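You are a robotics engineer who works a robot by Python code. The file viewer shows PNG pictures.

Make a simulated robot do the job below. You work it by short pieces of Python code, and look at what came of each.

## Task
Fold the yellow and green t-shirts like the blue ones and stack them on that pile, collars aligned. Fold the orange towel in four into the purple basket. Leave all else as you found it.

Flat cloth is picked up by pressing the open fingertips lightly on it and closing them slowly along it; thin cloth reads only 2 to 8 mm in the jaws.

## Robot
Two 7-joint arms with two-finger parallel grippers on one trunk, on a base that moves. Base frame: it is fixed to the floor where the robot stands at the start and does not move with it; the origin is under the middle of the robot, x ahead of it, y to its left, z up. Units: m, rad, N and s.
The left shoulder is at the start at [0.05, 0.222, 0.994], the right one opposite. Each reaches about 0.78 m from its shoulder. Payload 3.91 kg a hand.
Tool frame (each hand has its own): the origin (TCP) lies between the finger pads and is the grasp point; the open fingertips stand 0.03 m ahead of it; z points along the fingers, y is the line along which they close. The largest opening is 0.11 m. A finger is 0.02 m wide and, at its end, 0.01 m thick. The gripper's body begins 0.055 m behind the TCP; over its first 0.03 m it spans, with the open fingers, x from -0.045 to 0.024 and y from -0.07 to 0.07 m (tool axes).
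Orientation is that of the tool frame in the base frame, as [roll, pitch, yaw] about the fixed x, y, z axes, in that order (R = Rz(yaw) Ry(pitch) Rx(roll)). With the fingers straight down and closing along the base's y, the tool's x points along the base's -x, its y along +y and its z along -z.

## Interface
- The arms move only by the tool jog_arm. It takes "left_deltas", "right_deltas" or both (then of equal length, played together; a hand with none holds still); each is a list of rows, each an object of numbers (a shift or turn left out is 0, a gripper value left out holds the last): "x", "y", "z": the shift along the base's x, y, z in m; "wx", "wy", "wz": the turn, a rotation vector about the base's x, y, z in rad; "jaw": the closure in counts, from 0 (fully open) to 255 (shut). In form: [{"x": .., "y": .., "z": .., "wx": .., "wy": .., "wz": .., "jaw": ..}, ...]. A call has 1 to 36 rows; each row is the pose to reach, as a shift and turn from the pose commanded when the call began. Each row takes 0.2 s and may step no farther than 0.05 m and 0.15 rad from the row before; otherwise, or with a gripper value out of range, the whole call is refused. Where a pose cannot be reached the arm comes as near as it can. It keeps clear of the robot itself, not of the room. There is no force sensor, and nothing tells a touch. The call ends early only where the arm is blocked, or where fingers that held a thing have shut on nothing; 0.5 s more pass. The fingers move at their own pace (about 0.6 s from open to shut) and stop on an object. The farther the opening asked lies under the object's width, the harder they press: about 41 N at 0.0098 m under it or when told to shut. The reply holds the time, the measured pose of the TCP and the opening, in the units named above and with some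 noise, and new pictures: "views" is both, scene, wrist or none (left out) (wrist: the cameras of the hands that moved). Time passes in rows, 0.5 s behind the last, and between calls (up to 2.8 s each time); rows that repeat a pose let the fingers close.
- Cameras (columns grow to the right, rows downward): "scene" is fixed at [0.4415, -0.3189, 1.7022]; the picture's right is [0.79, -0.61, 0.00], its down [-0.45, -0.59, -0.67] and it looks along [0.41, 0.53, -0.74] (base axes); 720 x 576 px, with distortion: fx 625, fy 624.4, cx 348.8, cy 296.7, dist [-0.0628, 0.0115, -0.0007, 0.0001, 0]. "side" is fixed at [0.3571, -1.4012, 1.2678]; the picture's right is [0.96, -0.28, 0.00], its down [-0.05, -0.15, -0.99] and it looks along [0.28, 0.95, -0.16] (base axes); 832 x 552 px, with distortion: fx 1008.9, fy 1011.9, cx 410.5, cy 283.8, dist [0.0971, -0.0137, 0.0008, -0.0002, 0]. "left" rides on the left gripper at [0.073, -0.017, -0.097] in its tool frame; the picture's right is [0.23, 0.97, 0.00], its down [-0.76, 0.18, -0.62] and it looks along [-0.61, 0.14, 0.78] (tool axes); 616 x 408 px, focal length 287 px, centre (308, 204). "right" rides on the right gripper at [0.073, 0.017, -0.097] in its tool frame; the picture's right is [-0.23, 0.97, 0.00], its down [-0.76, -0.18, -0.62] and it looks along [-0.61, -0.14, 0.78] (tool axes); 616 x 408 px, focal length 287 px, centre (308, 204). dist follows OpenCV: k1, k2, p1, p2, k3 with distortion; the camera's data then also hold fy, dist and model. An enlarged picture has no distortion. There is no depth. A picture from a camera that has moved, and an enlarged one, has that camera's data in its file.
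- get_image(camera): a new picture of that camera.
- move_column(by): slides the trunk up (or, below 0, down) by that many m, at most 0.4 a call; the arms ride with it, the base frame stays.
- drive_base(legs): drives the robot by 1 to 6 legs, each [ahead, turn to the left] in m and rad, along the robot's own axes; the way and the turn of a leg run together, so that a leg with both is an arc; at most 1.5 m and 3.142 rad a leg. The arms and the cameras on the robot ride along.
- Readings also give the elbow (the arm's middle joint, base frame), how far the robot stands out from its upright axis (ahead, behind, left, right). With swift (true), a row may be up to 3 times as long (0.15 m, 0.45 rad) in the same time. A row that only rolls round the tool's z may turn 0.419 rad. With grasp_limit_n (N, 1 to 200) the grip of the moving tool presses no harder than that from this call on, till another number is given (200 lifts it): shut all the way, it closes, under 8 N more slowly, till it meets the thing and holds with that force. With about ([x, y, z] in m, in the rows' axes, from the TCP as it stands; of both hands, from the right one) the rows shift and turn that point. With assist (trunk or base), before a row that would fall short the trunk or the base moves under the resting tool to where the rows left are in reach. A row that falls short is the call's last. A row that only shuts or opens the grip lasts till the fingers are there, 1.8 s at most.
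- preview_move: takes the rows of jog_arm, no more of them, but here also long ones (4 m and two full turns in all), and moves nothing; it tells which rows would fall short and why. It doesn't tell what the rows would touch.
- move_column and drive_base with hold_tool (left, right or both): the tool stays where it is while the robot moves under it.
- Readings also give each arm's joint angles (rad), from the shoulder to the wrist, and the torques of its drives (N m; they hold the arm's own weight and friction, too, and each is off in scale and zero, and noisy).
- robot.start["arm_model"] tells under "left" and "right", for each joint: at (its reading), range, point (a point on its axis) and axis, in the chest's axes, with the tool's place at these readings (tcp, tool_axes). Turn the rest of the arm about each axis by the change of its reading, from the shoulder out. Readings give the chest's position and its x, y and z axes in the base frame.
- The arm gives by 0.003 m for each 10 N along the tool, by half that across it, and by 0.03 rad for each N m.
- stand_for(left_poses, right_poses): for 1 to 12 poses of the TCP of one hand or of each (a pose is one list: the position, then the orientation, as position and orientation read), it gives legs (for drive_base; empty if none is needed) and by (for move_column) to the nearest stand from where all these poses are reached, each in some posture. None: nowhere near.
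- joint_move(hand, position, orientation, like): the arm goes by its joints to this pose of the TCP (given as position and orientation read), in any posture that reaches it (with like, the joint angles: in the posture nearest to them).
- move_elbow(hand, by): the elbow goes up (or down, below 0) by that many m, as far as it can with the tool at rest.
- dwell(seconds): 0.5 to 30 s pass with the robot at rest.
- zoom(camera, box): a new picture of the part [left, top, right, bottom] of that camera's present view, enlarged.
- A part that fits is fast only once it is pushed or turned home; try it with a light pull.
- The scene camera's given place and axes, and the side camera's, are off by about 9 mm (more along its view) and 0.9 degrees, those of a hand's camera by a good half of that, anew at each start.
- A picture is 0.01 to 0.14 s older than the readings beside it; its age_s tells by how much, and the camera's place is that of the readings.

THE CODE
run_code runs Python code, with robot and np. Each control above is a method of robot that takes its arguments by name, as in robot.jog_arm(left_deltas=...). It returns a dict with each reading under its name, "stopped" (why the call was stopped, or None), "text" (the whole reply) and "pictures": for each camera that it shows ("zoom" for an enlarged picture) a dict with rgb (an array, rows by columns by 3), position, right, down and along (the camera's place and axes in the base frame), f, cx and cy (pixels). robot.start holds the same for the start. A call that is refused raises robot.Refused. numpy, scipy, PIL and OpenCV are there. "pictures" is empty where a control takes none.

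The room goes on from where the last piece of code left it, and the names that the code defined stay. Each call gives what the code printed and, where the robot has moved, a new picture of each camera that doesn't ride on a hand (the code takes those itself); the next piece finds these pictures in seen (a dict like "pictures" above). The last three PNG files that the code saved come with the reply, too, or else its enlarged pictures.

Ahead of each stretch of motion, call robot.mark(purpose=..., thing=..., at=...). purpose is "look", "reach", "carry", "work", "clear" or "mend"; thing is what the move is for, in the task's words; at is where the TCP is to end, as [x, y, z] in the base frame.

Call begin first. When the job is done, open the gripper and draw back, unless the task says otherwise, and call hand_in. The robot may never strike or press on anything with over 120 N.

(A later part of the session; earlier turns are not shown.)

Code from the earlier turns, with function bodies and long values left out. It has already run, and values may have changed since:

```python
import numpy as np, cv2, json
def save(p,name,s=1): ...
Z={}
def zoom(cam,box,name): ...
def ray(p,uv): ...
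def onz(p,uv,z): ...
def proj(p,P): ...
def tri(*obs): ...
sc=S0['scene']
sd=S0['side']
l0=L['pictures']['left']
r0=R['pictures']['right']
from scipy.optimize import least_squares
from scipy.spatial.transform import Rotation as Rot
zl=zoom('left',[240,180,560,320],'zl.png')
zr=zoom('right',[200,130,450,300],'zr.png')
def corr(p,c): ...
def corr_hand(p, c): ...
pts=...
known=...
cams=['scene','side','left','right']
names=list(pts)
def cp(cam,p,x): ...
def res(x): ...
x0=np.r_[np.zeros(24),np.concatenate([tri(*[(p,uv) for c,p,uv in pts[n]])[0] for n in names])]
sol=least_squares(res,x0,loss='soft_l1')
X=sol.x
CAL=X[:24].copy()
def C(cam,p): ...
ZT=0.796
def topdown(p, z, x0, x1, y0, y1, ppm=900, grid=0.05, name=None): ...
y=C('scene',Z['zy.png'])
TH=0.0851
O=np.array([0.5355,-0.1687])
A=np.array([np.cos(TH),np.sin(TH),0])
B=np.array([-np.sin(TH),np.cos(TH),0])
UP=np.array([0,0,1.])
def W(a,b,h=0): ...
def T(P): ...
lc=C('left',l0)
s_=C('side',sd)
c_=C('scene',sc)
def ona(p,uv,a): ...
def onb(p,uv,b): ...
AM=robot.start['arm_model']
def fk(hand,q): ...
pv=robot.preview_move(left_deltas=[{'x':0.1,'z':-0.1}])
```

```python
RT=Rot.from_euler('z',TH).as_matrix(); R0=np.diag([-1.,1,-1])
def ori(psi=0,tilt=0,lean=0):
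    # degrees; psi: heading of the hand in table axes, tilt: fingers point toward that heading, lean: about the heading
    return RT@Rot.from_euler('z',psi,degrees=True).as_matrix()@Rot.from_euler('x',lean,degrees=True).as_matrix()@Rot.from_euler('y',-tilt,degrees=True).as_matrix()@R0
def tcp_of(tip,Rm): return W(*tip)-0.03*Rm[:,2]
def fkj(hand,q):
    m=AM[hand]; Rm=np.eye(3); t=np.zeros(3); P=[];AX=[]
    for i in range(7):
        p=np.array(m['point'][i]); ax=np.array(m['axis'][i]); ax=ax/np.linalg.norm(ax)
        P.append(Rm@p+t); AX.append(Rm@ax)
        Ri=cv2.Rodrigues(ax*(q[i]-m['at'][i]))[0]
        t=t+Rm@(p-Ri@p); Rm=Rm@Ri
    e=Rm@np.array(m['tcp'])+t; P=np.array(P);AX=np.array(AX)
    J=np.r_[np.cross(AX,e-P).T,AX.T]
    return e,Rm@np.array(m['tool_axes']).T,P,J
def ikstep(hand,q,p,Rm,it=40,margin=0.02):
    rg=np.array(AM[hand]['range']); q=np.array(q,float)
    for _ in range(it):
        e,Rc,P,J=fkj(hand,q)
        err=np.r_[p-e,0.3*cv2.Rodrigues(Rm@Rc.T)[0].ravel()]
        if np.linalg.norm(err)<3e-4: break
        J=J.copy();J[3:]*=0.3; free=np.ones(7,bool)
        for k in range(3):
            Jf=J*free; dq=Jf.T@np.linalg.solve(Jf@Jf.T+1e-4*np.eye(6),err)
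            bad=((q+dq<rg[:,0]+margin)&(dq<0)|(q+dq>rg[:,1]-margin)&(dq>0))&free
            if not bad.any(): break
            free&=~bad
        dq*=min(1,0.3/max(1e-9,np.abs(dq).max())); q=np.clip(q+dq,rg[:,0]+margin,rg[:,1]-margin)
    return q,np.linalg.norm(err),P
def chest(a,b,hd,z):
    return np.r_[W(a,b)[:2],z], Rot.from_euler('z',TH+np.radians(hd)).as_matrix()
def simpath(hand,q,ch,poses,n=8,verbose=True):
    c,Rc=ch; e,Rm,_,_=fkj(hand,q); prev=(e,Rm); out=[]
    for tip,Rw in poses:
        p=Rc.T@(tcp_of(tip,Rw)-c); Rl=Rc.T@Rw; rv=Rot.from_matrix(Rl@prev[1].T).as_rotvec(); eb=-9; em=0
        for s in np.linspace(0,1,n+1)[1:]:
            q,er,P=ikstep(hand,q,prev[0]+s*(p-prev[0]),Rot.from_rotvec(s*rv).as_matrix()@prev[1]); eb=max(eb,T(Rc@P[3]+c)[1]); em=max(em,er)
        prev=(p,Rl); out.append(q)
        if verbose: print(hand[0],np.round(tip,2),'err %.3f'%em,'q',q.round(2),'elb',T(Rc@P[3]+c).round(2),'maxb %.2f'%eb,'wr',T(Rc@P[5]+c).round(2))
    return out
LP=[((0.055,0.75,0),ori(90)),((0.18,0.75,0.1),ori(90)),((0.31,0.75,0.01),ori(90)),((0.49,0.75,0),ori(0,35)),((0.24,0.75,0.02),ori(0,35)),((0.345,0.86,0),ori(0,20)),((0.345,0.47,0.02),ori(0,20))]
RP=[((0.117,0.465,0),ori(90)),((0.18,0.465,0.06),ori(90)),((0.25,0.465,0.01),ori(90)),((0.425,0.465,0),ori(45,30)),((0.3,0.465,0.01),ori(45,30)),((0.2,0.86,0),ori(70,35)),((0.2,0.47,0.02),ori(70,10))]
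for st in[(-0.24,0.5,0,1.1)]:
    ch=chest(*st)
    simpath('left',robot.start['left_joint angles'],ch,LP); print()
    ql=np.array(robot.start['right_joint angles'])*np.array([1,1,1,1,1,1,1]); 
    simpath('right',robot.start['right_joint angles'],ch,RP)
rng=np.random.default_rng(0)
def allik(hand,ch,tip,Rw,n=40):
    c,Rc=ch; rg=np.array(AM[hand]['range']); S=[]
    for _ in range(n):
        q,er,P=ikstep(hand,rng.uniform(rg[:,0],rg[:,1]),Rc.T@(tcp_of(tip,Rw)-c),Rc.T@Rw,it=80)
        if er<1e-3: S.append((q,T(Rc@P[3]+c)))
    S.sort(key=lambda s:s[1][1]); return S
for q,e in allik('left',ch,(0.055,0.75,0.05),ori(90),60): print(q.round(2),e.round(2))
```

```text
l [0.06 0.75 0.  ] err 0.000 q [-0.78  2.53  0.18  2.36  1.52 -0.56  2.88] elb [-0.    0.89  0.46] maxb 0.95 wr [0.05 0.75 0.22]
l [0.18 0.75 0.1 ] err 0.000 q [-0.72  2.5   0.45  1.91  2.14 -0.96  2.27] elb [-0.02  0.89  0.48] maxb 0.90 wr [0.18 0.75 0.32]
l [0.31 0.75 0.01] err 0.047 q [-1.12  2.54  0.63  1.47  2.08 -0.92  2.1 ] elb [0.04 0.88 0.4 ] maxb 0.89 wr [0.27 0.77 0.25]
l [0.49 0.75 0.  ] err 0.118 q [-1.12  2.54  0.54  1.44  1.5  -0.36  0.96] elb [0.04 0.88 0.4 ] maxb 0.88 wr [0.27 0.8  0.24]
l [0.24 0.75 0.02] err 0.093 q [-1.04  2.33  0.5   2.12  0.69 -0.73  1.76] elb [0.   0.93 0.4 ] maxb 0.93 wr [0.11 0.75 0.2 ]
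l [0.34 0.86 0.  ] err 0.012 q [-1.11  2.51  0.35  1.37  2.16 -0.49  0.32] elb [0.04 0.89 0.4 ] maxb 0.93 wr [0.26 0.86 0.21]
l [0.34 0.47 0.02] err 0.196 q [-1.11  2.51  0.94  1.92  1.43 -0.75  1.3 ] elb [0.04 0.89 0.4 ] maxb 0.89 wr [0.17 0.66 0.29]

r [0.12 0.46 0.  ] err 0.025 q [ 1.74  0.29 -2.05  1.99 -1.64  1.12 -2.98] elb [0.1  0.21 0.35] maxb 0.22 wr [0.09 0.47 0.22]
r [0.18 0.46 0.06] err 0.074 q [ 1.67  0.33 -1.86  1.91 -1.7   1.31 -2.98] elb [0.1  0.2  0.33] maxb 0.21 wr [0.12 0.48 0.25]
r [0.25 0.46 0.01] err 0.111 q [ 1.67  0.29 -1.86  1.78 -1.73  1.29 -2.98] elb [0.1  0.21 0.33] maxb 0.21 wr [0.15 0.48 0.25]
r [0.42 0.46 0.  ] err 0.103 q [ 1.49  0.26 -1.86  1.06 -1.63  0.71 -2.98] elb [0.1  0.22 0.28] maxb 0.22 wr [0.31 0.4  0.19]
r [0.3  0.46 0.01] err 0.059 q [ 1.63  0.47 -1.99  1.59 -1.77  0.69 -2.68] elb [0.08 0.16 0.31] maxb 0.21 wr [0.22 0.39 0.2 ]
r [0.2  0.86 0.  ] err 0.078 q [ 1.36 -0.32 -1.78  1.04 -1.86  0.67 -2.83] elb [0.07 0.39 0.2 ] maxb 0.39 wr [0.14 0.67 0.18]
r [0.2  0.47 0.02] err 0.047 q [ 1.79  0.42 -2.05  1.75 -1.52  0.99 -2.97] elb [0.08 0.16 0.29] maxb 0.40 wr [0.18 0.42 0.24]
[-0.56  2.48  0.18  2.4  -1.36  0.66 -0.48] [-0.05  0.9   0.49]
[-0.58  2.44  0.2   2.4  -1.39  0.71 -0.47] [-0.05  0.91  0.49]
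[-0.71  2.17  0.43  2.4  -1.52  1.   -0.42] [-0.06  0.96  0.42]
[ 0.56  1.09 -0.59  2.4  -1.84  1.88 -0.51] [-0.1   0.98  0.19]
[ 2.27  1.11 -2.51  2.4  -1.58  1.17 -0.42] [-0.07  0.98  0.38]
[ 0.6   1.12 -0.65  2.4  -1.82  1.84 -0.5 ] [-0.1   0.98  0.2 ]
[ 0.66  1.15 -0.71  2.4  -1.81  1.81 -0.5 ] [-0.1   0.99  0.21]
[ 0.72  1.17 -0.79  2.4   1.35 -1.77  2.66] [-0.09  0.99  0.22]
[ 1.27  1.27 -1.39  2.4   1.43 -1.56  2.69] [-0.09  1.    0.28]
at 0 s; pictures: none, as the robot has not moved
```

```python
def rowsfor(p0,Rm0,poses):
    out=[]
    for p,Rm in poses:
        d=p-p0; w=Rot.from_matrix(Rm@Rm0.T).as_rotvec()
        out.append(dict(x=float(d[0]),y=float(d[1]),z=float(d[2]),wx=float(w[0]),wy=float(w[1]),wz=float(w[2])))
    return out
ch=chest(-0.23,0.38,0,0.9936); c,Rc=ch
LP=[((0.055,0.75,0),ori(-90)),((0.18,0.75,0.1),ori(-90)),((0.31,0.75,0.01),ori(-90)),((0.4,0.75,0.05),ori(-20,20)),((0.49,0.75,0),ori(40,42)),((0.24,0.75,0.02),ori(0,35))]
RP=[((0.117,0.465,0),ori(-90)),((0.18,0.465,0.06),ori(-90)),((0.25,0.465,0.01),ori(-90)),((0.425,0.465,0),ori(-135,-40)),((0.3,0.465,0.01),ori(-135,-40))]
def virt(poses): return [(Rc.T@(tcp_of(t,Rw)-c)+np.array([0,0,0.9936]),Rc.T@Rw) for t,Rw in poses]
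st=robot.start
print(robot.preview_move(left_deltas=rowsfor(np.array(st['left_position']),Rot.from_euler('xyz',st['left_orientation']).as_matrix(),virt(LP)))['text'])
print(robot.preview_move(right_deltas=rowsfor(np.array(st['right_position']),Rot.from_euler('xyz',st['right_orientation']).as_matrix(),virt(RP)))['text'])
q1=simpath('left',[1.3,0.9,-1.4,1.9,1.5,-1.5,-0.4],ch,[((0.055,0.75,0.12),ori(-90))]+LP)
simpath('right',st['right_joint angles'],ch,RP)
for s in np.linspace(0,1,9):
    e,Rm,P,_=fkj('left',np.array(st['left_joint angles'])*(1-s)+s*q1[0]); print(e.round(2),Rm[:,2].round(2),P[3].round(2))
```

```text
every row is in reach
every row is in reach
l [0.06 0.75 0.12] err 0.000 q [ 2.83  1.54 -2.29  2.16  1.91 -1.99 -0.89] elb [-0.16  0.9   0.22] maxb 0.90 wr [0.06 0.75 0.34]
l [0.06 0.75 0.  ] err 0.000 q [ 2.65  1.74 -2.48  2.29  1.56 -1.8  -0.95] elb [-0.18  0.9   0.16] maxb 0.90 wr [0.06 0.75 0.22]
l [0.18 0.75 0.1 ] err 0.000 q [ 2.56  1.1  -2.43  1.74  1.97 -1.57 -1.11] elb [-0.09  0.86  0.31] maxb 0.90 wr [0.18 0.75 0.32]
l [0.31 0.75 0.01] err 0.000 q [ 2.04  0.74 -2.36  1.15  2.08 -1.33 -1.36] elb [0.03 0.79 0.29] maxb 0.85 wr [0.31 0.75 0.23]
l [0.4  0.75 0.05] err 0.000 q [ 2.03  0.67 -2.38  0.93  2.27 -1.08 -0.32] elb [0.04 0.78 0.29] maxb 0.79 wr [0.33 0.78 0.26]
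l [0.49 0.75 0.  ] err 0.000 q [ 1.81  0.31 -2.53  0.74  1.68 -0.83  1.25] elb [0.1  0.68 0.25] maxb 0.77 wr [0.38 0.66 0.16]
l [0.24 0.75 0.02] err 0.000 q [ 2.49  1.43 -2.54  2.09  1.24 -0.98  0.74] elb [-0.13  0.9   0.23] maxb 0.90 wr [0.11 0.75 0.2 ]
r [0.12 0.46 0.  ] err 0.000 q [ 2.31 -0.22 -2.2   1.64 -0.7   0.92 -0.27] elb [0.04 0.24 0.38] maxb 0.24 wr [0.12 0.47 0.22]
r [0.18 0.46 0.06] err 0.000 q [ 2.27 -0.18 -2.18  1.36 -0.65  1.18 -0.46] elb [0.05 0.23 0.38] maxb 0.24 wr [0.18 0.46 0.28]
r [0.25 0.46 0.01] err 0.000 q [ 2.04 -0.26 -2.27  1.03 -0.7   1.22 -0.62] elb [0.08 0.25 0.31] maxb 0.25 wr [0.25 0.47 0.23]
r [0.42 0.46 0.  ] err 0.000 q [ 1.84 -0.1  -2.37  0.88 -0.67  0.49 -0.17] elb [0.11 0.2  0.26] maxb 0.24 wr [0.32 0.37 0.17]
r [0.3  0.46 0.01] err 0.000 q [ 2.26 -0.11 -2.54  1.62 -1.26  0.12  0.79] elb [0.06 0.2  0.37] maxb 0.20 wr [0.2  0.37 0.18]
[0.38 0.3  0.02] [ 0.  0. -1.] [0.13 0.44 0.18]
[0.34 0.38 0.03] [ 0.05  0.02 -1.  ] [0.06 0.46 0.17]
[0.29 0.42 0.02] [ 0.08 -0.04 -1.  ] [0.   0.48 0.14]
[ 0.27  0.44 -0.01] [ 0.09 -0.14 -0.99] [-0.02  0.5   0.09]
[ 0.26  0.44 -0.04] [ 0.08 -0.24 -0.97] [-0.02  0.51  0.04]
[ 0.27  0.41 -0.06] [ 0.05 -0.29 -0.96] [-0.    0.52  0.  ]
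[ 0.28  0.39 -0.07] [ 0.01 -0.26 -0.97] [ 0.03  0.52 -0.01]
[ 0.28  0.37 -0.06] [-0.01 -0.16 -0.99] [ 0.06  0.52 -0.  ]
[ 0.28  0.37 -0.05] [-0. -0. -1.] [0.07 0.52 0.02]
at 0 s; pictures: scene, side
```

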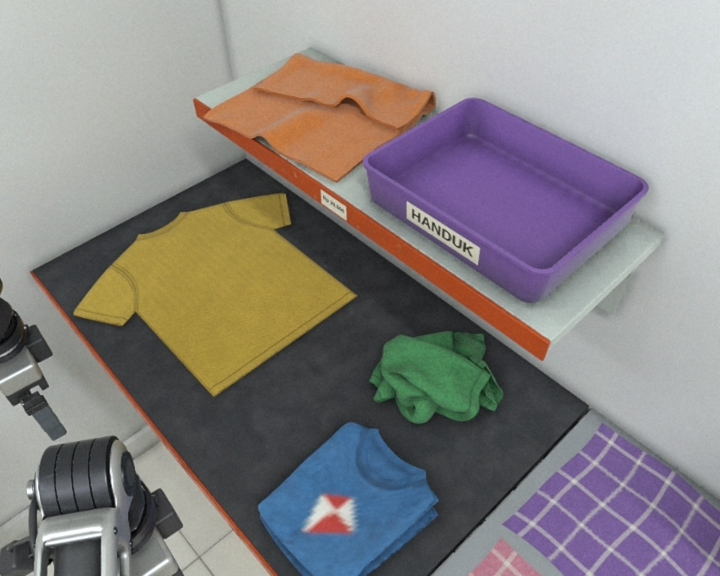

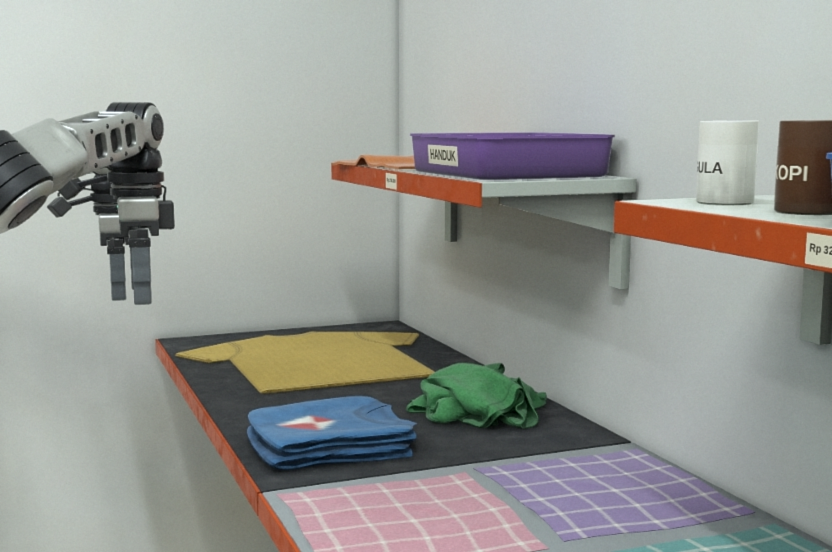

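```python
def pose6(tip,Rw): return [float(v) for v in np.r_[tcp_of(tip,Rw),Rot.from_matrix(Rw).as_euler('xyz')]]
def endof(legs,x=0.0034,y=0.0001,h=0.002):
    for d,t in legs:
        if abs(t)<1e-6: x+=d*np.cos(h); y+=d*np.sin(h)
        else: x+=d/t*(np.sin(h+t)-np.sin(h)); y-=d/t*(np.cos(h+t)-np.cos(h))
        h+=t
    return T([x,y,ZT])[:2].round(3),round(np.degrees(h-TH),1)
for lp,rp in [([pose6(*p) for p in LP],[pose6(*p) for p in RP]),([pose6((0.49,0.75,0),ori(-90))],[pose6((0.425,0.465,0),ori(-90))]),([pose6((0.49,0.75,0),ori(-90))],None)]:
    try:
        r=robot.stand_for(left_poses=lp,right_poses=rp) if rp else robot.stand_for(left_poses=lp)
        print(r['text']); 
        if r.get('legs'): print(endof(r['legs']))
    except Exception as e: print(e)
```

```text
legs: [[0.0, 0.541], [0.4373, 0.0], [0.0, -0.279]]
by: -0.1
(array([-0.124,  0.407]), np.float64(10.3))
legs: [[0.0, 0.876], [0.5858, 0.0], [0.0, -0.876]]
by: -0.1
(array([-0.105,  0.631]), np.float64(-4.8))
legs: [[0.0, 0.675], [0.4802, 0.0], [0.0, -1.199]]
by: -0.1
(array([-0.117,  0.481]), np.float64(-34.8))
at 0 s; pictures: scene, side
```

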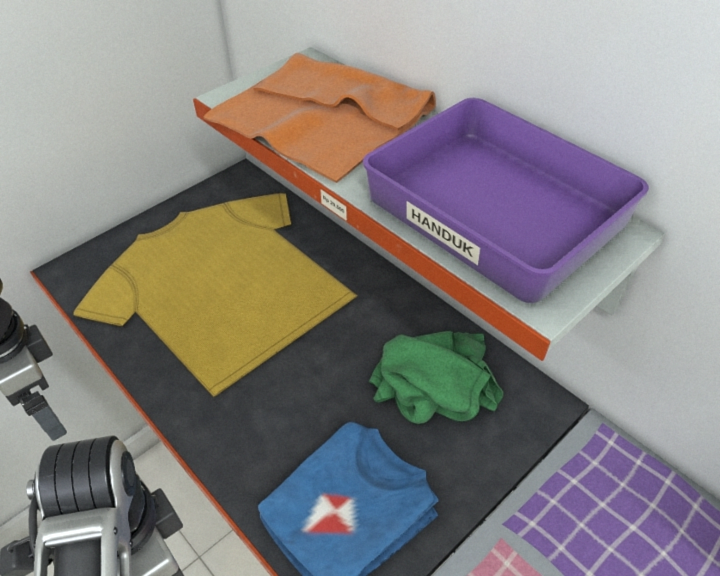

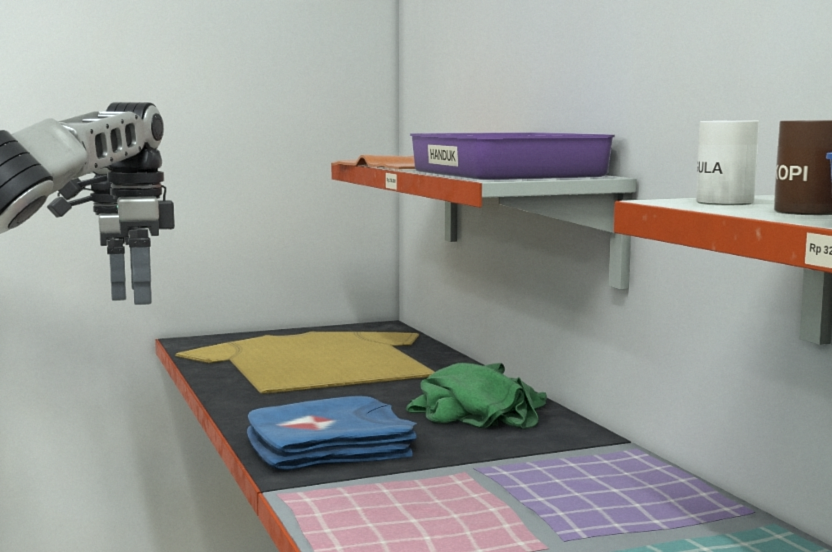

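```python
def legs_to(a,b,hd,cur):
    x,y,h=cur; g=W(a,b); d=np.hypot(g[0]-x,g[1]-y); an=np.arctan2(g[1]-y,g[0]-x)
    return [[0.0,float(an-h)],[float(d),0.0],[0.0,float(TH+np.radians(hd)-an)]]
lg=legs_to(-0.24,0.35,0,robot.start['robot x, y, heading']); print(lg)
robot.mark(purpose='reach',thing='yellow t-shirt',at=[float(v) for v in W(0.055,0.75,0.03)])
r=robot.drive_base(legs=lg); print(r['text'])
```

```text
[[0.0, 0.542883680950287], [0.3077914815676351, 0.0], [0.0, -0.45978368095028704]]
t: 5.0
left_position: [0.6129, 0.4887, 1.0115]
left_orientation: [3.138, 0.002, -3.054]
left_finger_gap: 0.1102
left_joint angles: [-0.312, 2.264, 0.634, 1.81, 2.255, -1.607, 0.585]
left_joint torques: [5.18, 6.62, 6.17, -3.75, 0.02, 0.03, 0.03]
left_elbow: [0.353, 0.611, 1.178]
right_position: [0.6671, 0.1697, 1.0613]
right_orientation: [-3.142, 0.0, -3.056]
right_finger_gap: 0.1102
right_joint angles: [2.349, 0.227, -1.789, 1.365, -0.827, 1.712, -2.035]
right_joint torques: [10.7, 2.52, 3.88, -2.75, 0.16, 0.09, 0.23]
right_elbow: [0.549, -0.088, 1.197]
trunk travel left (down, up): [-0.236, 0.247]
robot x, y, heading: [0.2609, 0.1577, 0.083]
stands out: [0.45, 0.29, 0.52, 0.34]
chest position: [0.2641, 0.1588, 0.9936]
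chest axes: [[0.9964, 0.0848, 0.0001], [-0.0848, 0.9964, -0.0002], [-0.0001, 0.0002, 1.0]]
at 5 s; pictures: scene, side
```

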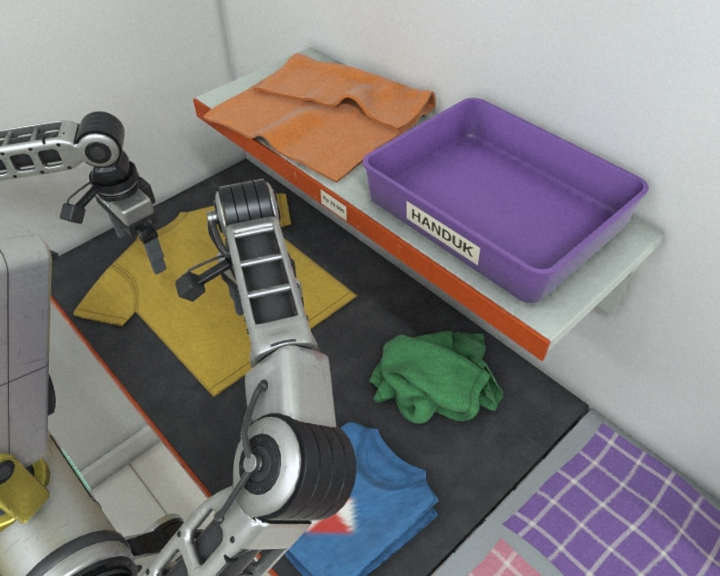

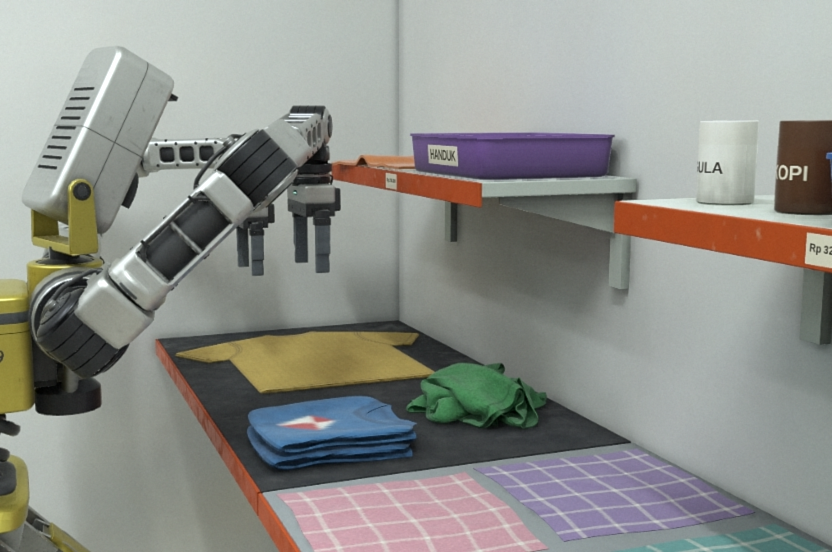

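```python
ST=r
def hand_pic(h,name=None,s=1.5):
    p=robot.get_image(camera=h)['pictures'][h]
    if name: save(p,name,s)
    return p
l1=hand_pic('left','l.png'); r1=hand_pic('right','r.png')
s_=C('side',seen['side'])
for uv in[(101,400),(28,480),(40,513),(95,551),(178,98),(170,78)]: print(uv,onb(s_,uv,0.35).round(3))
```

```text
(101, 400) [-0.162  0.35   0.046]
(28, 480) [-0.269  0.35  -0.065]
(40, 513) [-0.254  0.35  -0.118]
(95, 551) [-0.179  0.35  -0.191]
(178, 98) [-0.032  0.35   0.496]
(170, 78) [-0.042  0.35   0.525]
at 5 s; pictures: l.png, r.png
```

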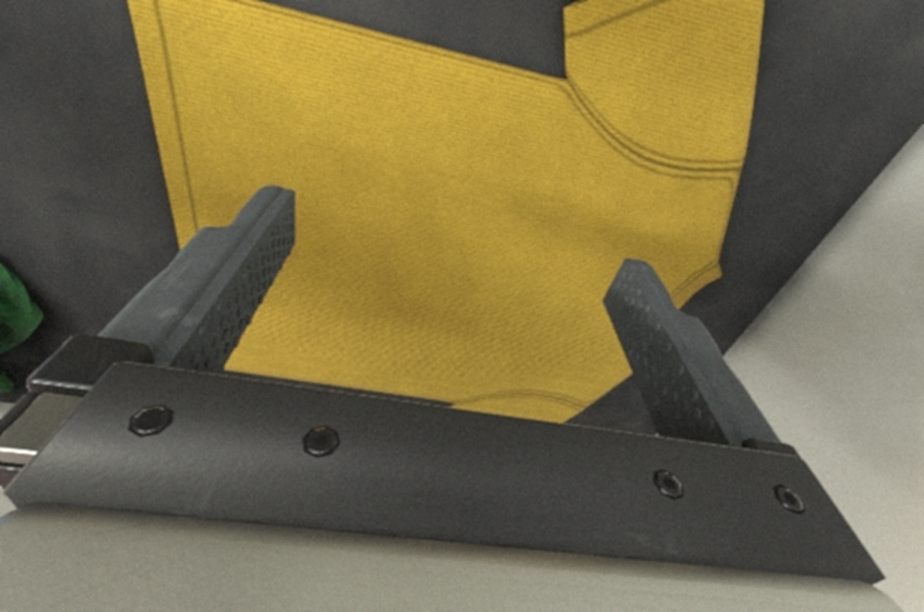

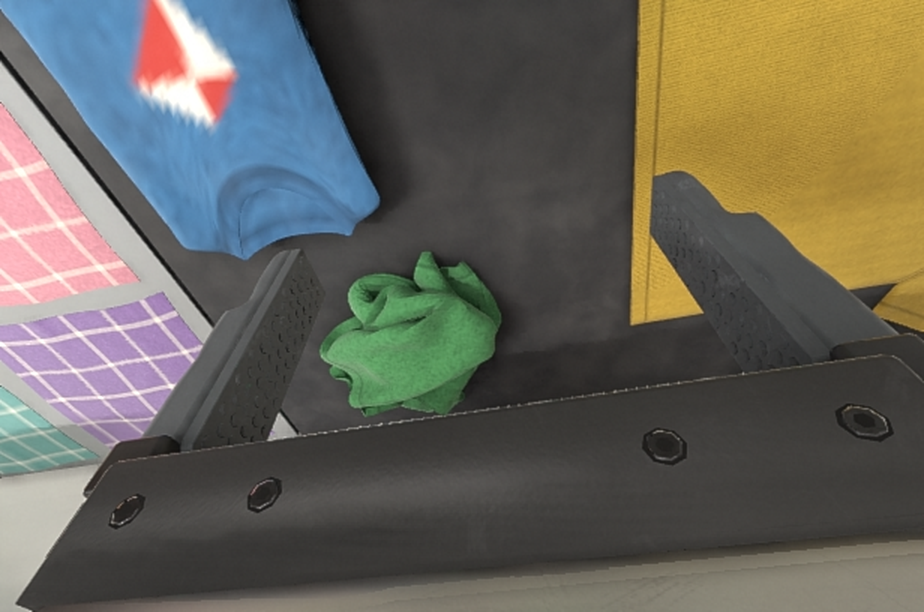

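```python
k=1/1.5
pts['ya'].append(('left',l1,(567*k,79*k))); pts['yc1'].append(('left',l1,(721*k,277*k)))
pts['ya2'].append(('right',r1,(896*k,284*k))); pts['logo'].append(('right',r1,(196*k,80*k)))
pts['bc'].append(('right',r1,(245*k,259*k))); pts['bc2'].append(('right',r1,(350*k,235*k)))
pts['yhF']=[('scene',Z['zy.png'],(690,302)),('right',r1,(631*k,324*k))]
def refit():
    global names,X,CAL
    names=list(pts)
    x0=np.r_[CAL,np.concatenate([tri(*[(C(c,p),uv) for c,p,uv in pts[n]])[0] for n in names])]
    sol=least_squares(res,x0,loss='soft_l1'); X=sol.x; CAL=X[:24].copy(); print(round(sol.cost,1)); print(CAL.reshape(4,6).round(4))
    for i,n in enumerate(names): print(n,T(X[24+3*i:27+3*i]).round(4),end='; ')
refit()

from scipy.interpolate import PchipInterpolator
CMD={}
def meas(h,r=None):
    r=r or ST; return np.array(r[h+'_position']),Rot.from_euler('xyz',r[h+'_orientation']).as_matrix()
def sync(r):
    global ST; ST=r
    for h in('left','right'): CMD[h]=meas(h,r)
sync(ST); GAP={'left':0.11,'right':0.11}
def tipof(p,Rm): return T(p+0.03*Rm[:,2])
def jaw(g): return int(round(np.clip(255*(1-g/0.11),0,255)))
def path(h,keys):
    # keys: (row, tip, R or None, gap or None) ; smooth through them from the commanded pose
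    p0,Rm0=CMD[h]; ts=[0];ps=[tipof(p0,Rm0)];Rs=[Rm0];gs=[GAP[h]]
    for kk in keys:
        t,tp,Rw,g=(list(kk)+[None,None])[:4]
        ts.append(t);ps.append(np.array(tp,float) if tp is not None else ps[-1]);Rs.append(Rw if Rw is not None else Rs[-1]);gs.append(g if g is not None else gs[-1])
    tt=np.arange(1,ts[-1]+1); P=PchipInterpolator(ts,np.array(ps))(tt)
    from scipy.spatial.transform import Slerp
    RR=Slerp(ts,Rot.from_matrix(np.array(Rs)))(tt).as_matrix(); G=np.interp(tt,ts,gs)
    return [(tcp_of(P[i],RR[i]),RR[i],G[i]) for i in range(len(tt))]
def mkrows(h,seq):
    rows=rowsfor(*CMD[h],[(p,Rm) for p,Rm,g in seq])
    for rw,(p,Rm,g) in zip(rows,seq): rw['jaw']=jaw(g)
    return rows
def show(r):
    print('t',r['t'],'stopped',r['stopped'])
    for h in('left','right'):
        p,Rm=meas(h,r); print(h,'tip',tipof(p,Rm).round(4),'cmd',tipof(*CMD[h]).round(4),'gap',r[h+'_finger_gap'],'elb',T(r[h+'_elbow']).round(2),'q',np.round(r[h+'_joint angles'],2),'tq',r[h+'_joint torques'])
    print('chest',T(r['chest position']).round(3))
def go(left=None,right=None,dry=False,**kw):
    global ST
    seqs={h:path(h,k_) for h,k_ in(('left',left),('right',right)) if k_}
    n=max(len(s) for s in seqs.values())
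    for s in seqs.values(): s+= [s[-1]]*(n-len(s))
    args={h+'_deltas':mkrows(h,s) for h,s in seqs.items()}
    for h,s in seqs.items():
        P=np.array([CMD[h][0]]+[x[0] for x in s]); Rs=[CMD[h][1]]+[x[1] for x in s]
        ms=np.linalg.norm(np.diff(P,axis=0),axis=1).max(); mr=max(Rot.from_matrix(Rs[i+1]@Rs[i].T).magnitude() for i in range(n))
        if dry or ms>0.05 or mr>0.15: print(h,'rows',n,'max step %.3f rot %.3f'%(ms,mr))
    if dry:
        print(robot.preview_move(**args)['text']); return seqs
    r=robot.jog_arm(**args,**kw); ST=r
    for h,s in seqs.items():
        CMD[h]=(s[-1][0],s[-1][1]); GAP[h]=s[-1][2]
    show(r)
    odd=r['stopped'] or any(np.linalg.norm(meas(h)[0]-CMD[h][0])>0.008 for h in seqs)
    if odd: print('!!',r['text']); sync(r)
    return r
def mark(purpose,thing,tip): robot.mark(purpose=purpose,thing=thing,at=[float(v) for v in W(*tip)+np.array([0,0,0.03])])
print()
kl=[(12,(0.047,0.748,0.045),ori(-90),0.05)]; kr=[(12,(0.113,0.468,0.045),ori(-90),0.05)]
go(kl,kr,dry=True);
```

```text
9.7
[[-0.0022  0.0001 -0.0038  0.0075  0.0151 -0.0058]
 [ 0.0097  0.0049 -0.0024 -0.0014 -0.0006 -0.0059]
 [-0.0021 -0.0002  0.0006  0.0003 -0.0017  0.0023]
 [-0.0025  0.0052  0.0036 -0.0014 -0.0001 -0.0037]]
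tnl [-7.000e-04  9.602e-01  9.000e-04]; tfl [5.506e-01 9.615e-01 9.000e-04]; tfr [ 0.5483 -0.0009  0.0009]; tnr [0.0007 0.0026 0.0008]; pink [ 0.0146 -0.0203  0.0044]; yh [0.1046 0.4469 0.0049]; ys [0.011  0.7874 0.0042]; ys2 [0.5309 0.7835 0.0062]; yc1 [0.218  0.8985 0.0051]; yc2 [0.3235 0.8978 0.0049]; ya [0.1027 0.7098 0.0044]; ya2 [0.4407 0.7091 0.0046]; logo [0.1128 0.1464 0.0367]; bc [0.2517 0.1008 0.0338]; bc2 [0.2502 0.2014 0.0329]; snr [0.3095 0.0131 0.3829]; snl [0.3078 0.6851 0.3807]; sfr [0.5496 0.0115 0.3824]; lab [0.3043 0.3716 0.3785]; lab2 [0.3049 0.3229 0.3546]; hl [0.3244 0.238  0.4279]; tw [0.3237 0.3616 0.3888]; yhF [0.4389 0.4486 0.0019]; 
left rows 12 max step 0.016 rot 0.131
right rows 12 max step 0.020 rot 0.131
every row is in reach
at 5 s; pictures: scene, side
```

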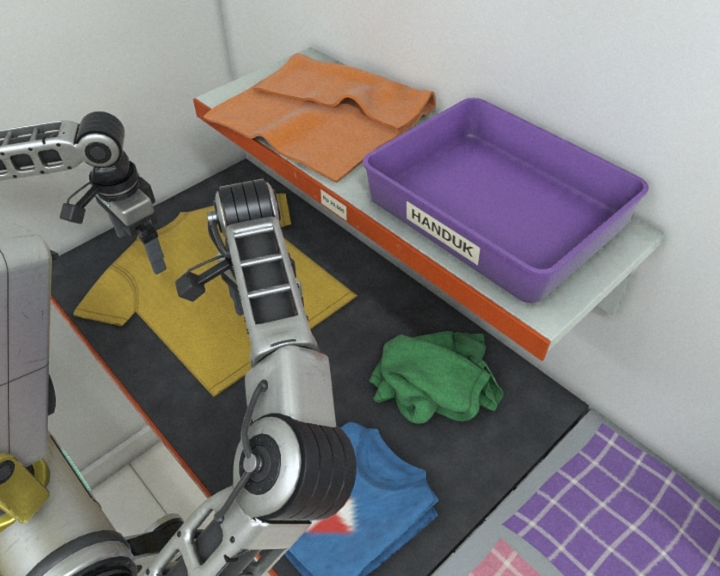

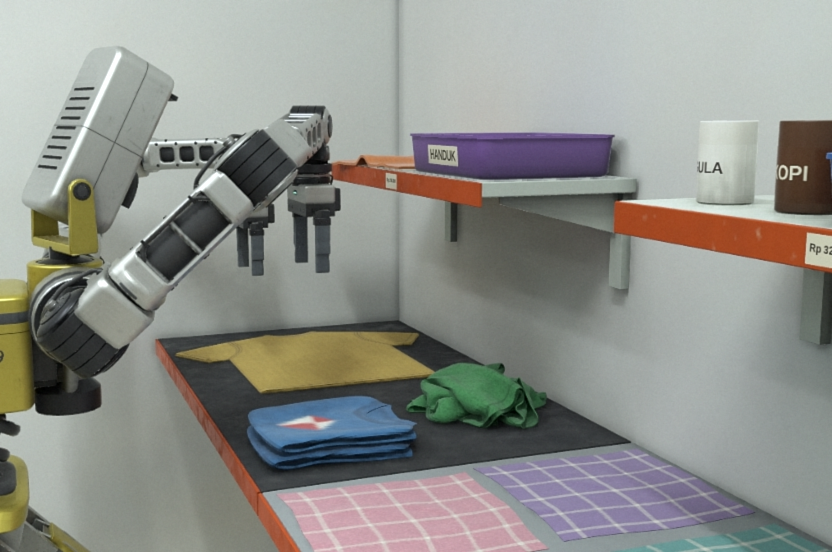

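```python
mark('reach','yellow t-shirt',(0.06,0.75,0.0))
r=go([(12,(0.060,0.750,0.03),ori(-90),0.04)],[(12,(0.127,0.468,0.03),ori(-90),0.036)])
l2=hand_pic('left','l.png'); r2=hand_pic('right','r.png')
```

```text
t 8.1 stopped None
left tip [0.0594 0.7495 0.0298] cmd [0.06 0.75 0.03] gap 0.0401 elb [-0.19  0.87  0.15] q [-0.23  1.39  0.53  2.15  1.58 -1.92 -1.06] tq [3.08, 12.29, 6.66, -0.58, 0.11, 0.08, 0.07]
right tip [0.1267 0.4676 0.0302] cmd [0.127 0.468 0.03 ] gap 0.036 elb [0.04 0.22 0.36] q [ 2.24 -0.25 -2.11  1.43 -0.73  1.11 -0.28] tq [10.67, 6.45, 2.94, -2.51, 0.01, -0.02, 0.17]
chest [-0.243  0.349  0.198]
at 8 s; pictures: scene, side, l.png, r.png
```

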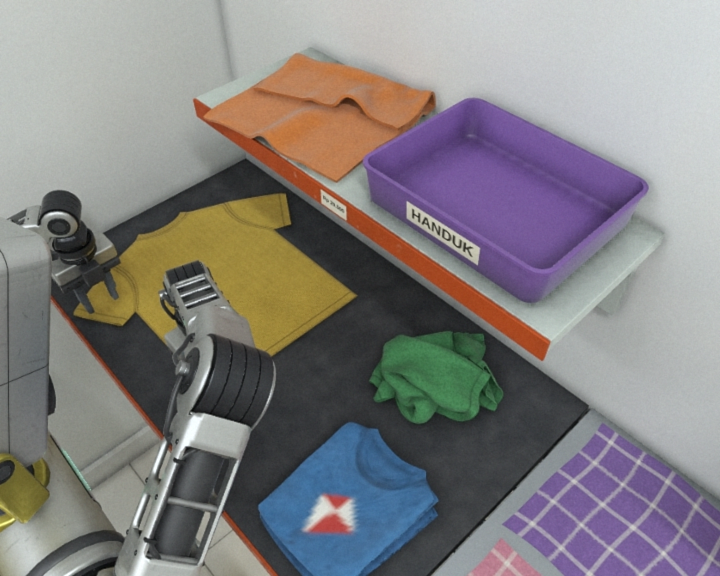

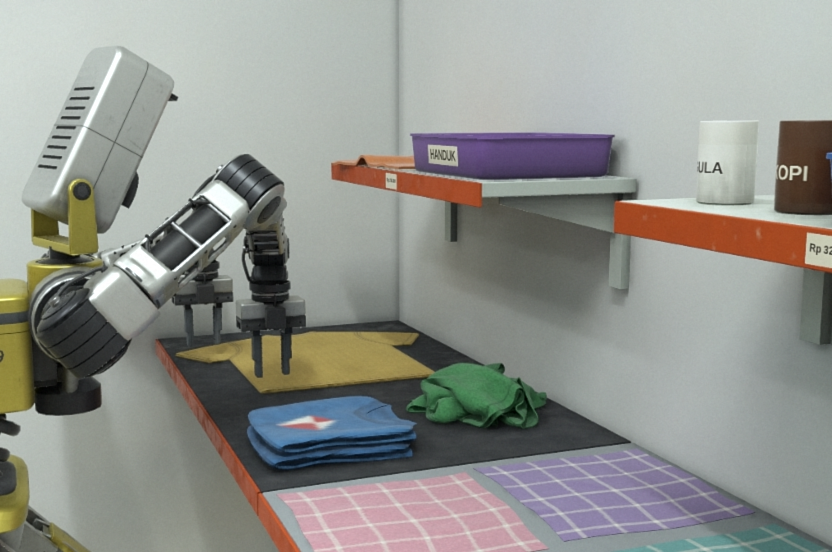

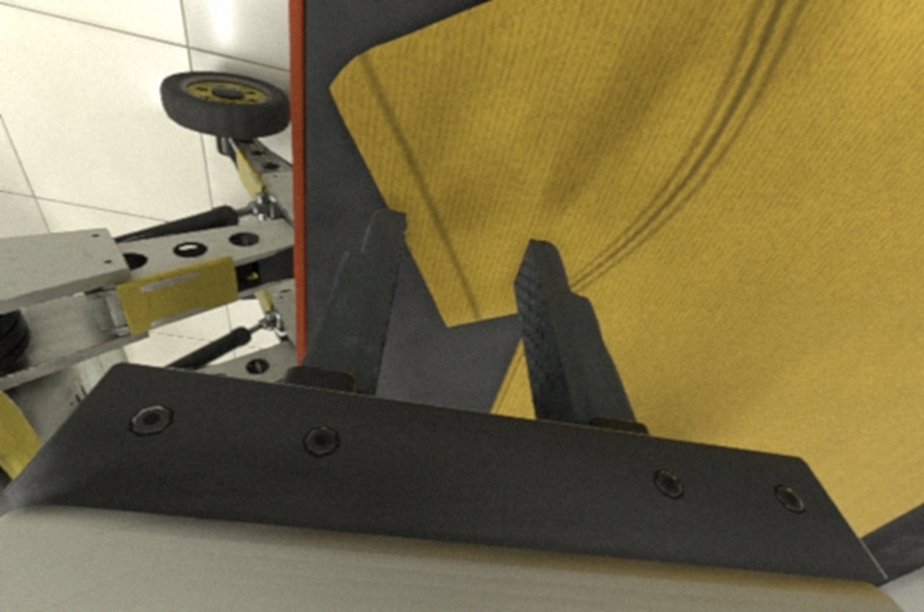

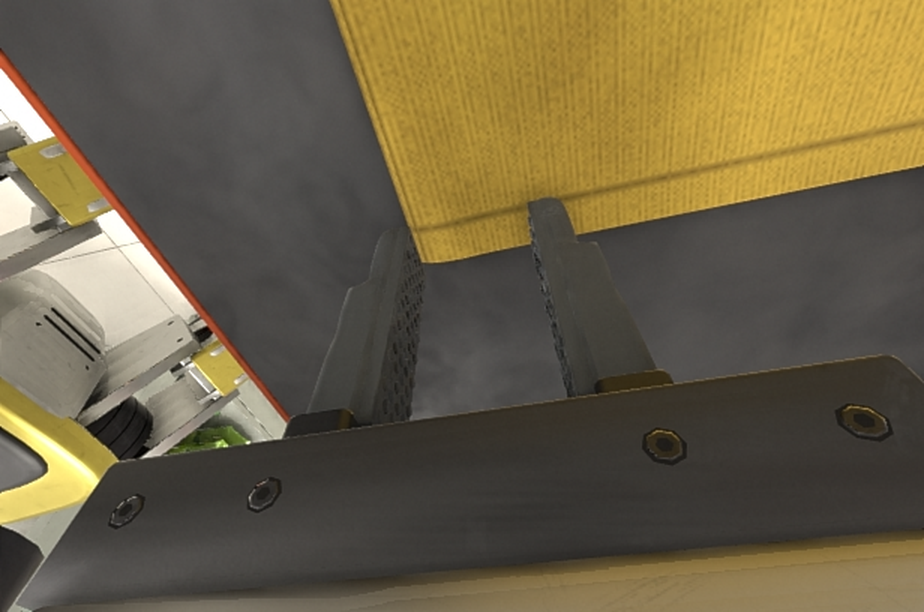

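```python
pts['ys'].append(('left',l2,(331*k,88*k))); pts['yh'].append(('right',r2,(423*k,262*k)))
pts['ys3']=[('scene',Z['zy.png'],(149,372)),('left',l2,(447*k,326*k))]
refit()
def overlay(cam,p,P,name,s=1.5):
    im=cv2.resize(p['rgb'],None,fx=s,fy=s,interpolation=cv2.INTER_CUBIC)
    for u,v in proj(C(cam,p),np.array(P)): cv2.circle(im,(int(u*s),int(v*s)),2,(255,0,0),-1)
    save(im,name)
def feet(h,hh=None,gap=None):
    p,Rm=meas(h); g=gap or ST[h+'_finger_gap']; out=[]
    for sy in(-1,1):
        for dy in(0,0.01):
            for dx in(-0.01,0.01):
                q=p+Rm@np.array([dx,sy*(g/2+dy),0.03]); out.append(q)
                if hh is not None: out.append(np.r_[q[:2],ZT+hh])
    return out
overlay('left',l2,feet('left',0.004),'l.png'); overlay('right',r2,feet('right',0.004),'r.png')
zoom('side',[160,300,320,400],'z.png');
```

```text
13.2
[[-0.0013  0.0014 -0.0054  0.0076  0.0163 -0.0044]
 [ 0.0116  0.0086 -0.0034 -0.001   0.0001 -0.0044]
 [ 0.001  -0.0014  0.0002  0.0005 -0.0076  0.0016]
 [-0.0029  0.0013  0.0031 -0.0083  0.0009 -0.0047]]
tnl [-0.0026  0.9589  0.0017]; tfl [0.5468 0.9601 0.0017]; tfr [0.546  0.0007 0.0015]; tnr [-0.0002  0.0032  0.0014]; pink [ 0.0137 -0.0196  0.005 ]; yh [0.1025 0.4462 0.006 ]; ys [0.0082 0.7846 0.0058]; ys2 [0.5274 0.7826 0.007 ]; yc1 [0.2157 0.897  0.0061]; yc2 [0.3206 0.8965 0.0057]; ya [0.1012 0.7105 0.0047]; ya2 [0.4378 0.7083 0.0055]; logo [0.1118 0.1474 0.0369]; bc [0.2503 0.1019 0.0342]; bc2 [0.2486 0.2022 0.0334]; snr [0.3085 0.0145 0.3823]; snl [0.3057 0.6844 0.3804]; sfr [0.5478 0.0132 0.3817]; lab [0.3027 0.3719 0.3781]; lab2 [0.3033 0.3233 0.3542]; hl [0.3229 0.2387 0.4273]; tw [0.322  0.3619 0.3884]; yhF [0.4358 0.4484 0.0038]; ys3 [0.0644 0.6937 0.006 ];
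at 8 s; pictures: l.png, r.png, z.png
```

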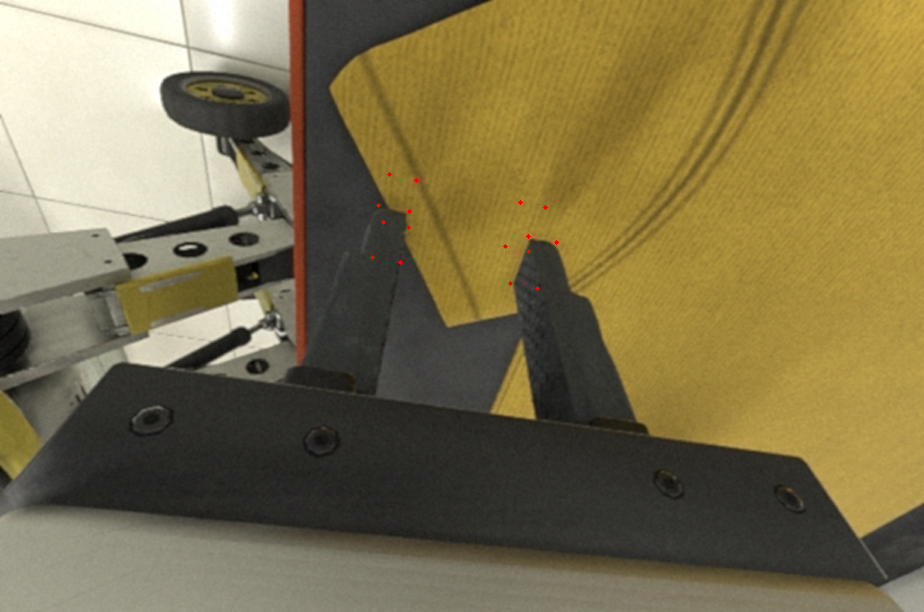

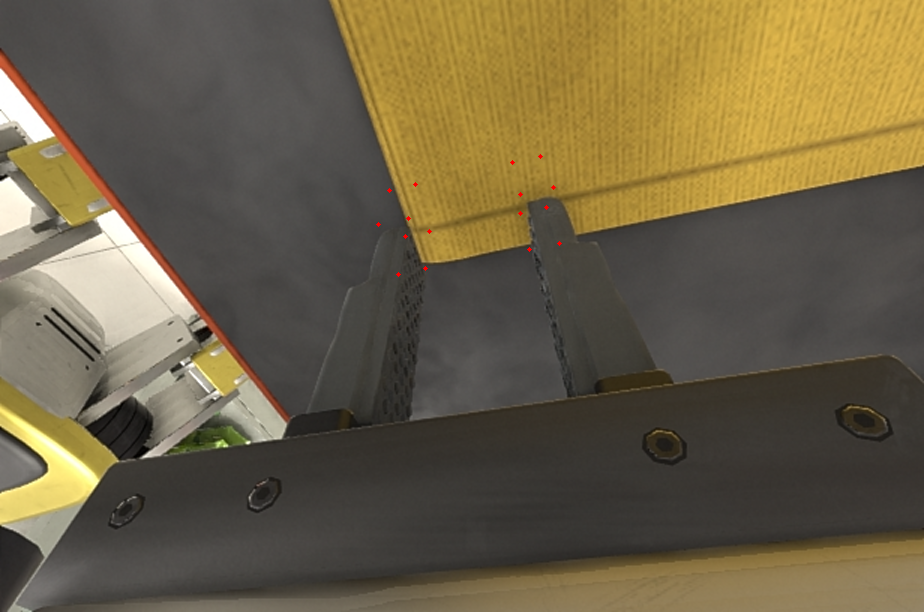

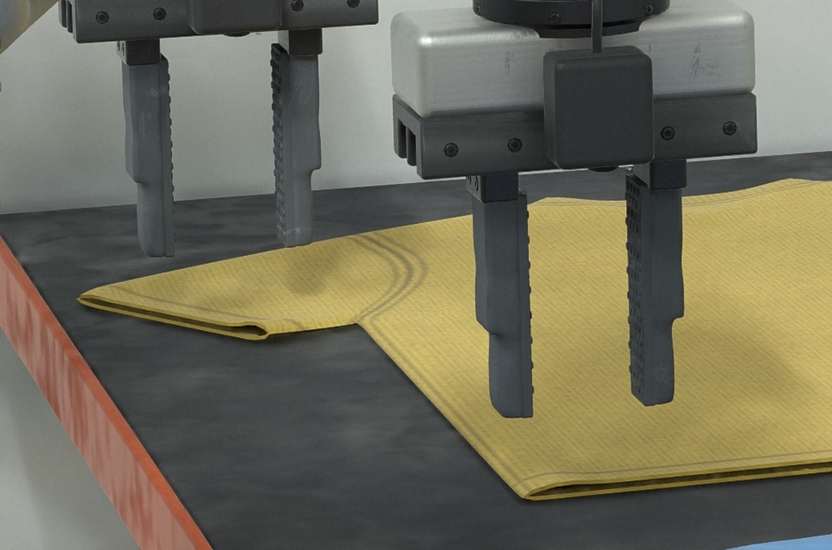

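```python
r=go([(2,(0.058,0.750,0.008)),(4,(0.058,0.750,0.001))],[(2,(0.126,0.466,0.008)),(4,(0.126,0.466,0.001))])
zoom('side',[160,320,320,420],'z.png'); hand_pic('left','l.png'); hand_pic('right','r.png');
```

```text
t 9.2 stopped None
left tip [0.058  0.7495 0.006 ] cmd [0.058 0.75  0.001] gap 0.0398 elb [-0.19  0.87  0.15] q [-0.36  1.37  0.58  2.17  1.53 -1.85 -1.07] tq [0.71, 8.85, 2.55, -0.11, 0.14, 0.21, 0.06]
right tip [0.1263 0.4656 0.0058] cmd [0.126 0.466 0.001] gap 0.036 elb [0.06 0.21 0.34] q [ 2.12 -0.22 -2.06  1.45 -0.89  1.11 -0.2 ] tq [7.67, 3.81, 2.01, -0.81, 0.08, -0.13, 0.28]
chest [-0.244  0.349  0.198]
at 9 s; pictures: scene, side, z.png, l.png, r.png
```

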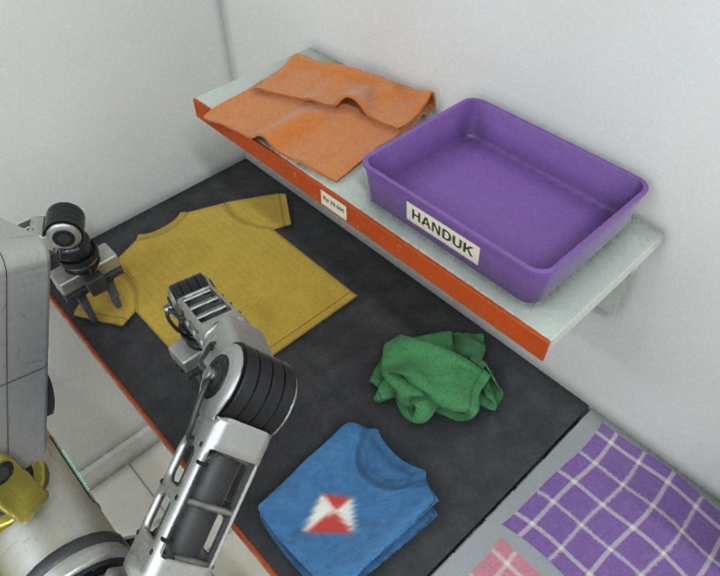

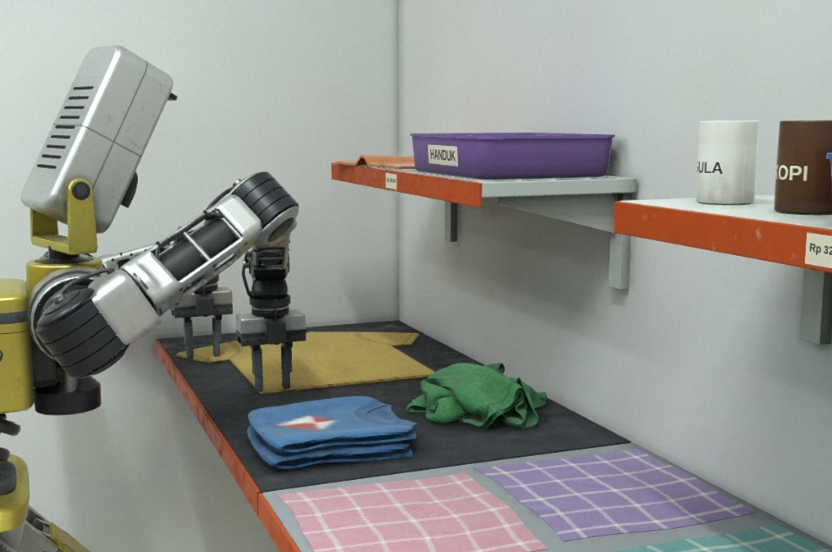

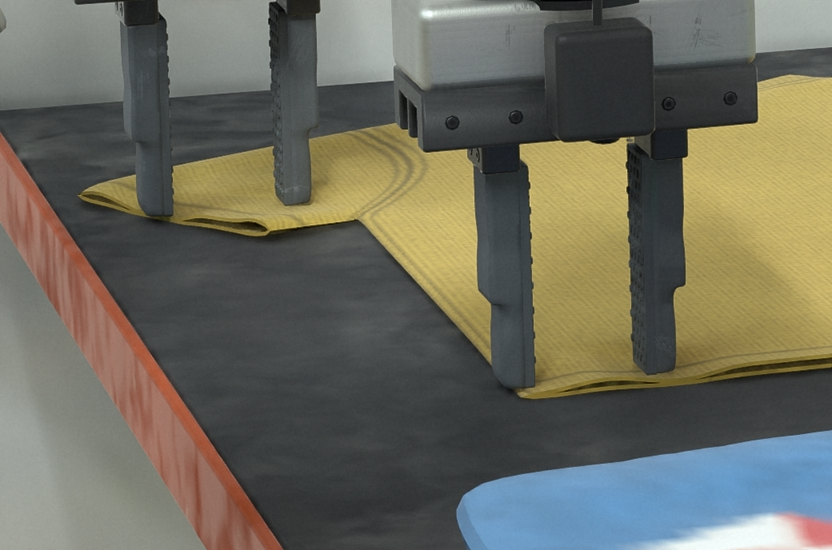

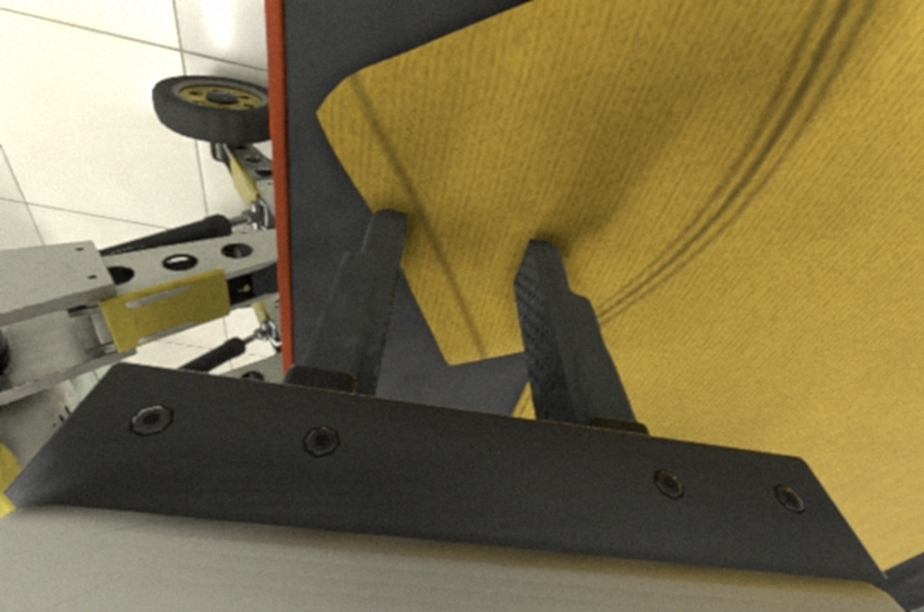

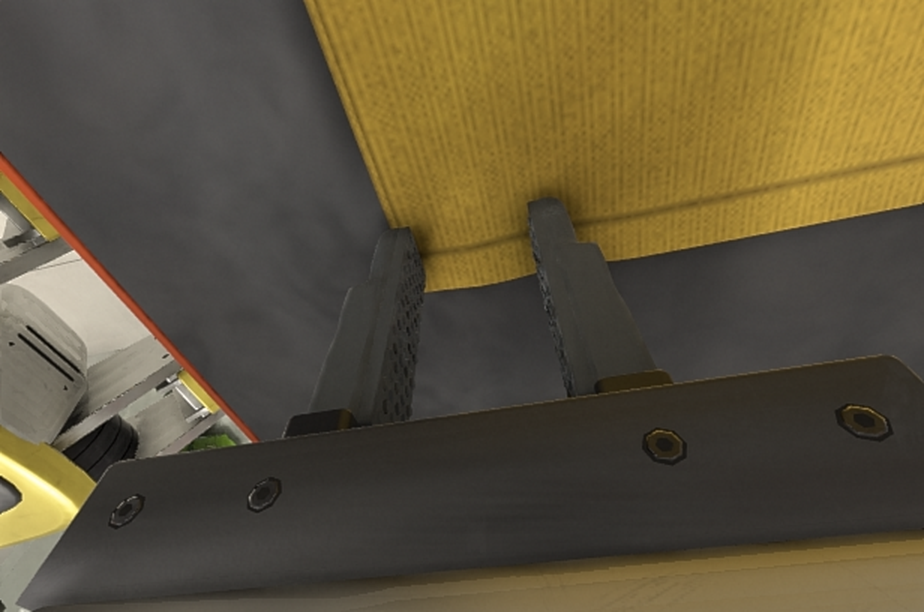

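```python
def pinchkeys(h,dirv,hh,n=5,frac=1.0):
    t0=tipof(*CMD[h]); g0=GAP[h]; d=np.array(list(dirv)+[0.]); ks=[]
    for i in range(1,n+1):
        g=g0+(0.008-g0)*i/n
        if i==n: gg=0.0
        else: gg=g
        tp=t0+d*frac*(g0-g)/2; tp[2]=hh; ks.append((i,tp,None,gg))
    ks.append((n+1,None,None,0.0))
    return ks
mark('work','yellow t-shirt',(0.074,0.75,0.004))
r=go(pinchkeys('left',(1,0),0.0035),pinchkeys('right',(1,0),0.0035))
zoom('side',[160,320,320,420],'z.png'); hand_pic('left','l.png'); hand_pic('right','r.png');
```

```text
t 10.5 stopped None
left tip [0.0734 0.7495 0.0061] cmd [0.074  0.75   0.0035] gap 0.0031 elb [-0.18  0.87  0.17] q [-0.35  1.47  0.51  2.12  1.57 -1.76 -1.07] tq [2.16, 9.29, 5.25, -0.48, -0.17, 0.21, 0.04]
right tip [0.1399 0.4659 0.0062] cmd [0.14   0.466  0.0035] gap 0.0051 elb [0.06 0.21 0.33] q [ 2.09 -0.22 -2.07  1.39 -0.89  1.14 -0.24] tq [9.74, 3.98, 2.56, -1.4, -0.17, -0.12, 0.16]
chest [-0.243  0.349  0.198]
at 11 s; pictures: scene, side, z.png, l.png, r.png
```

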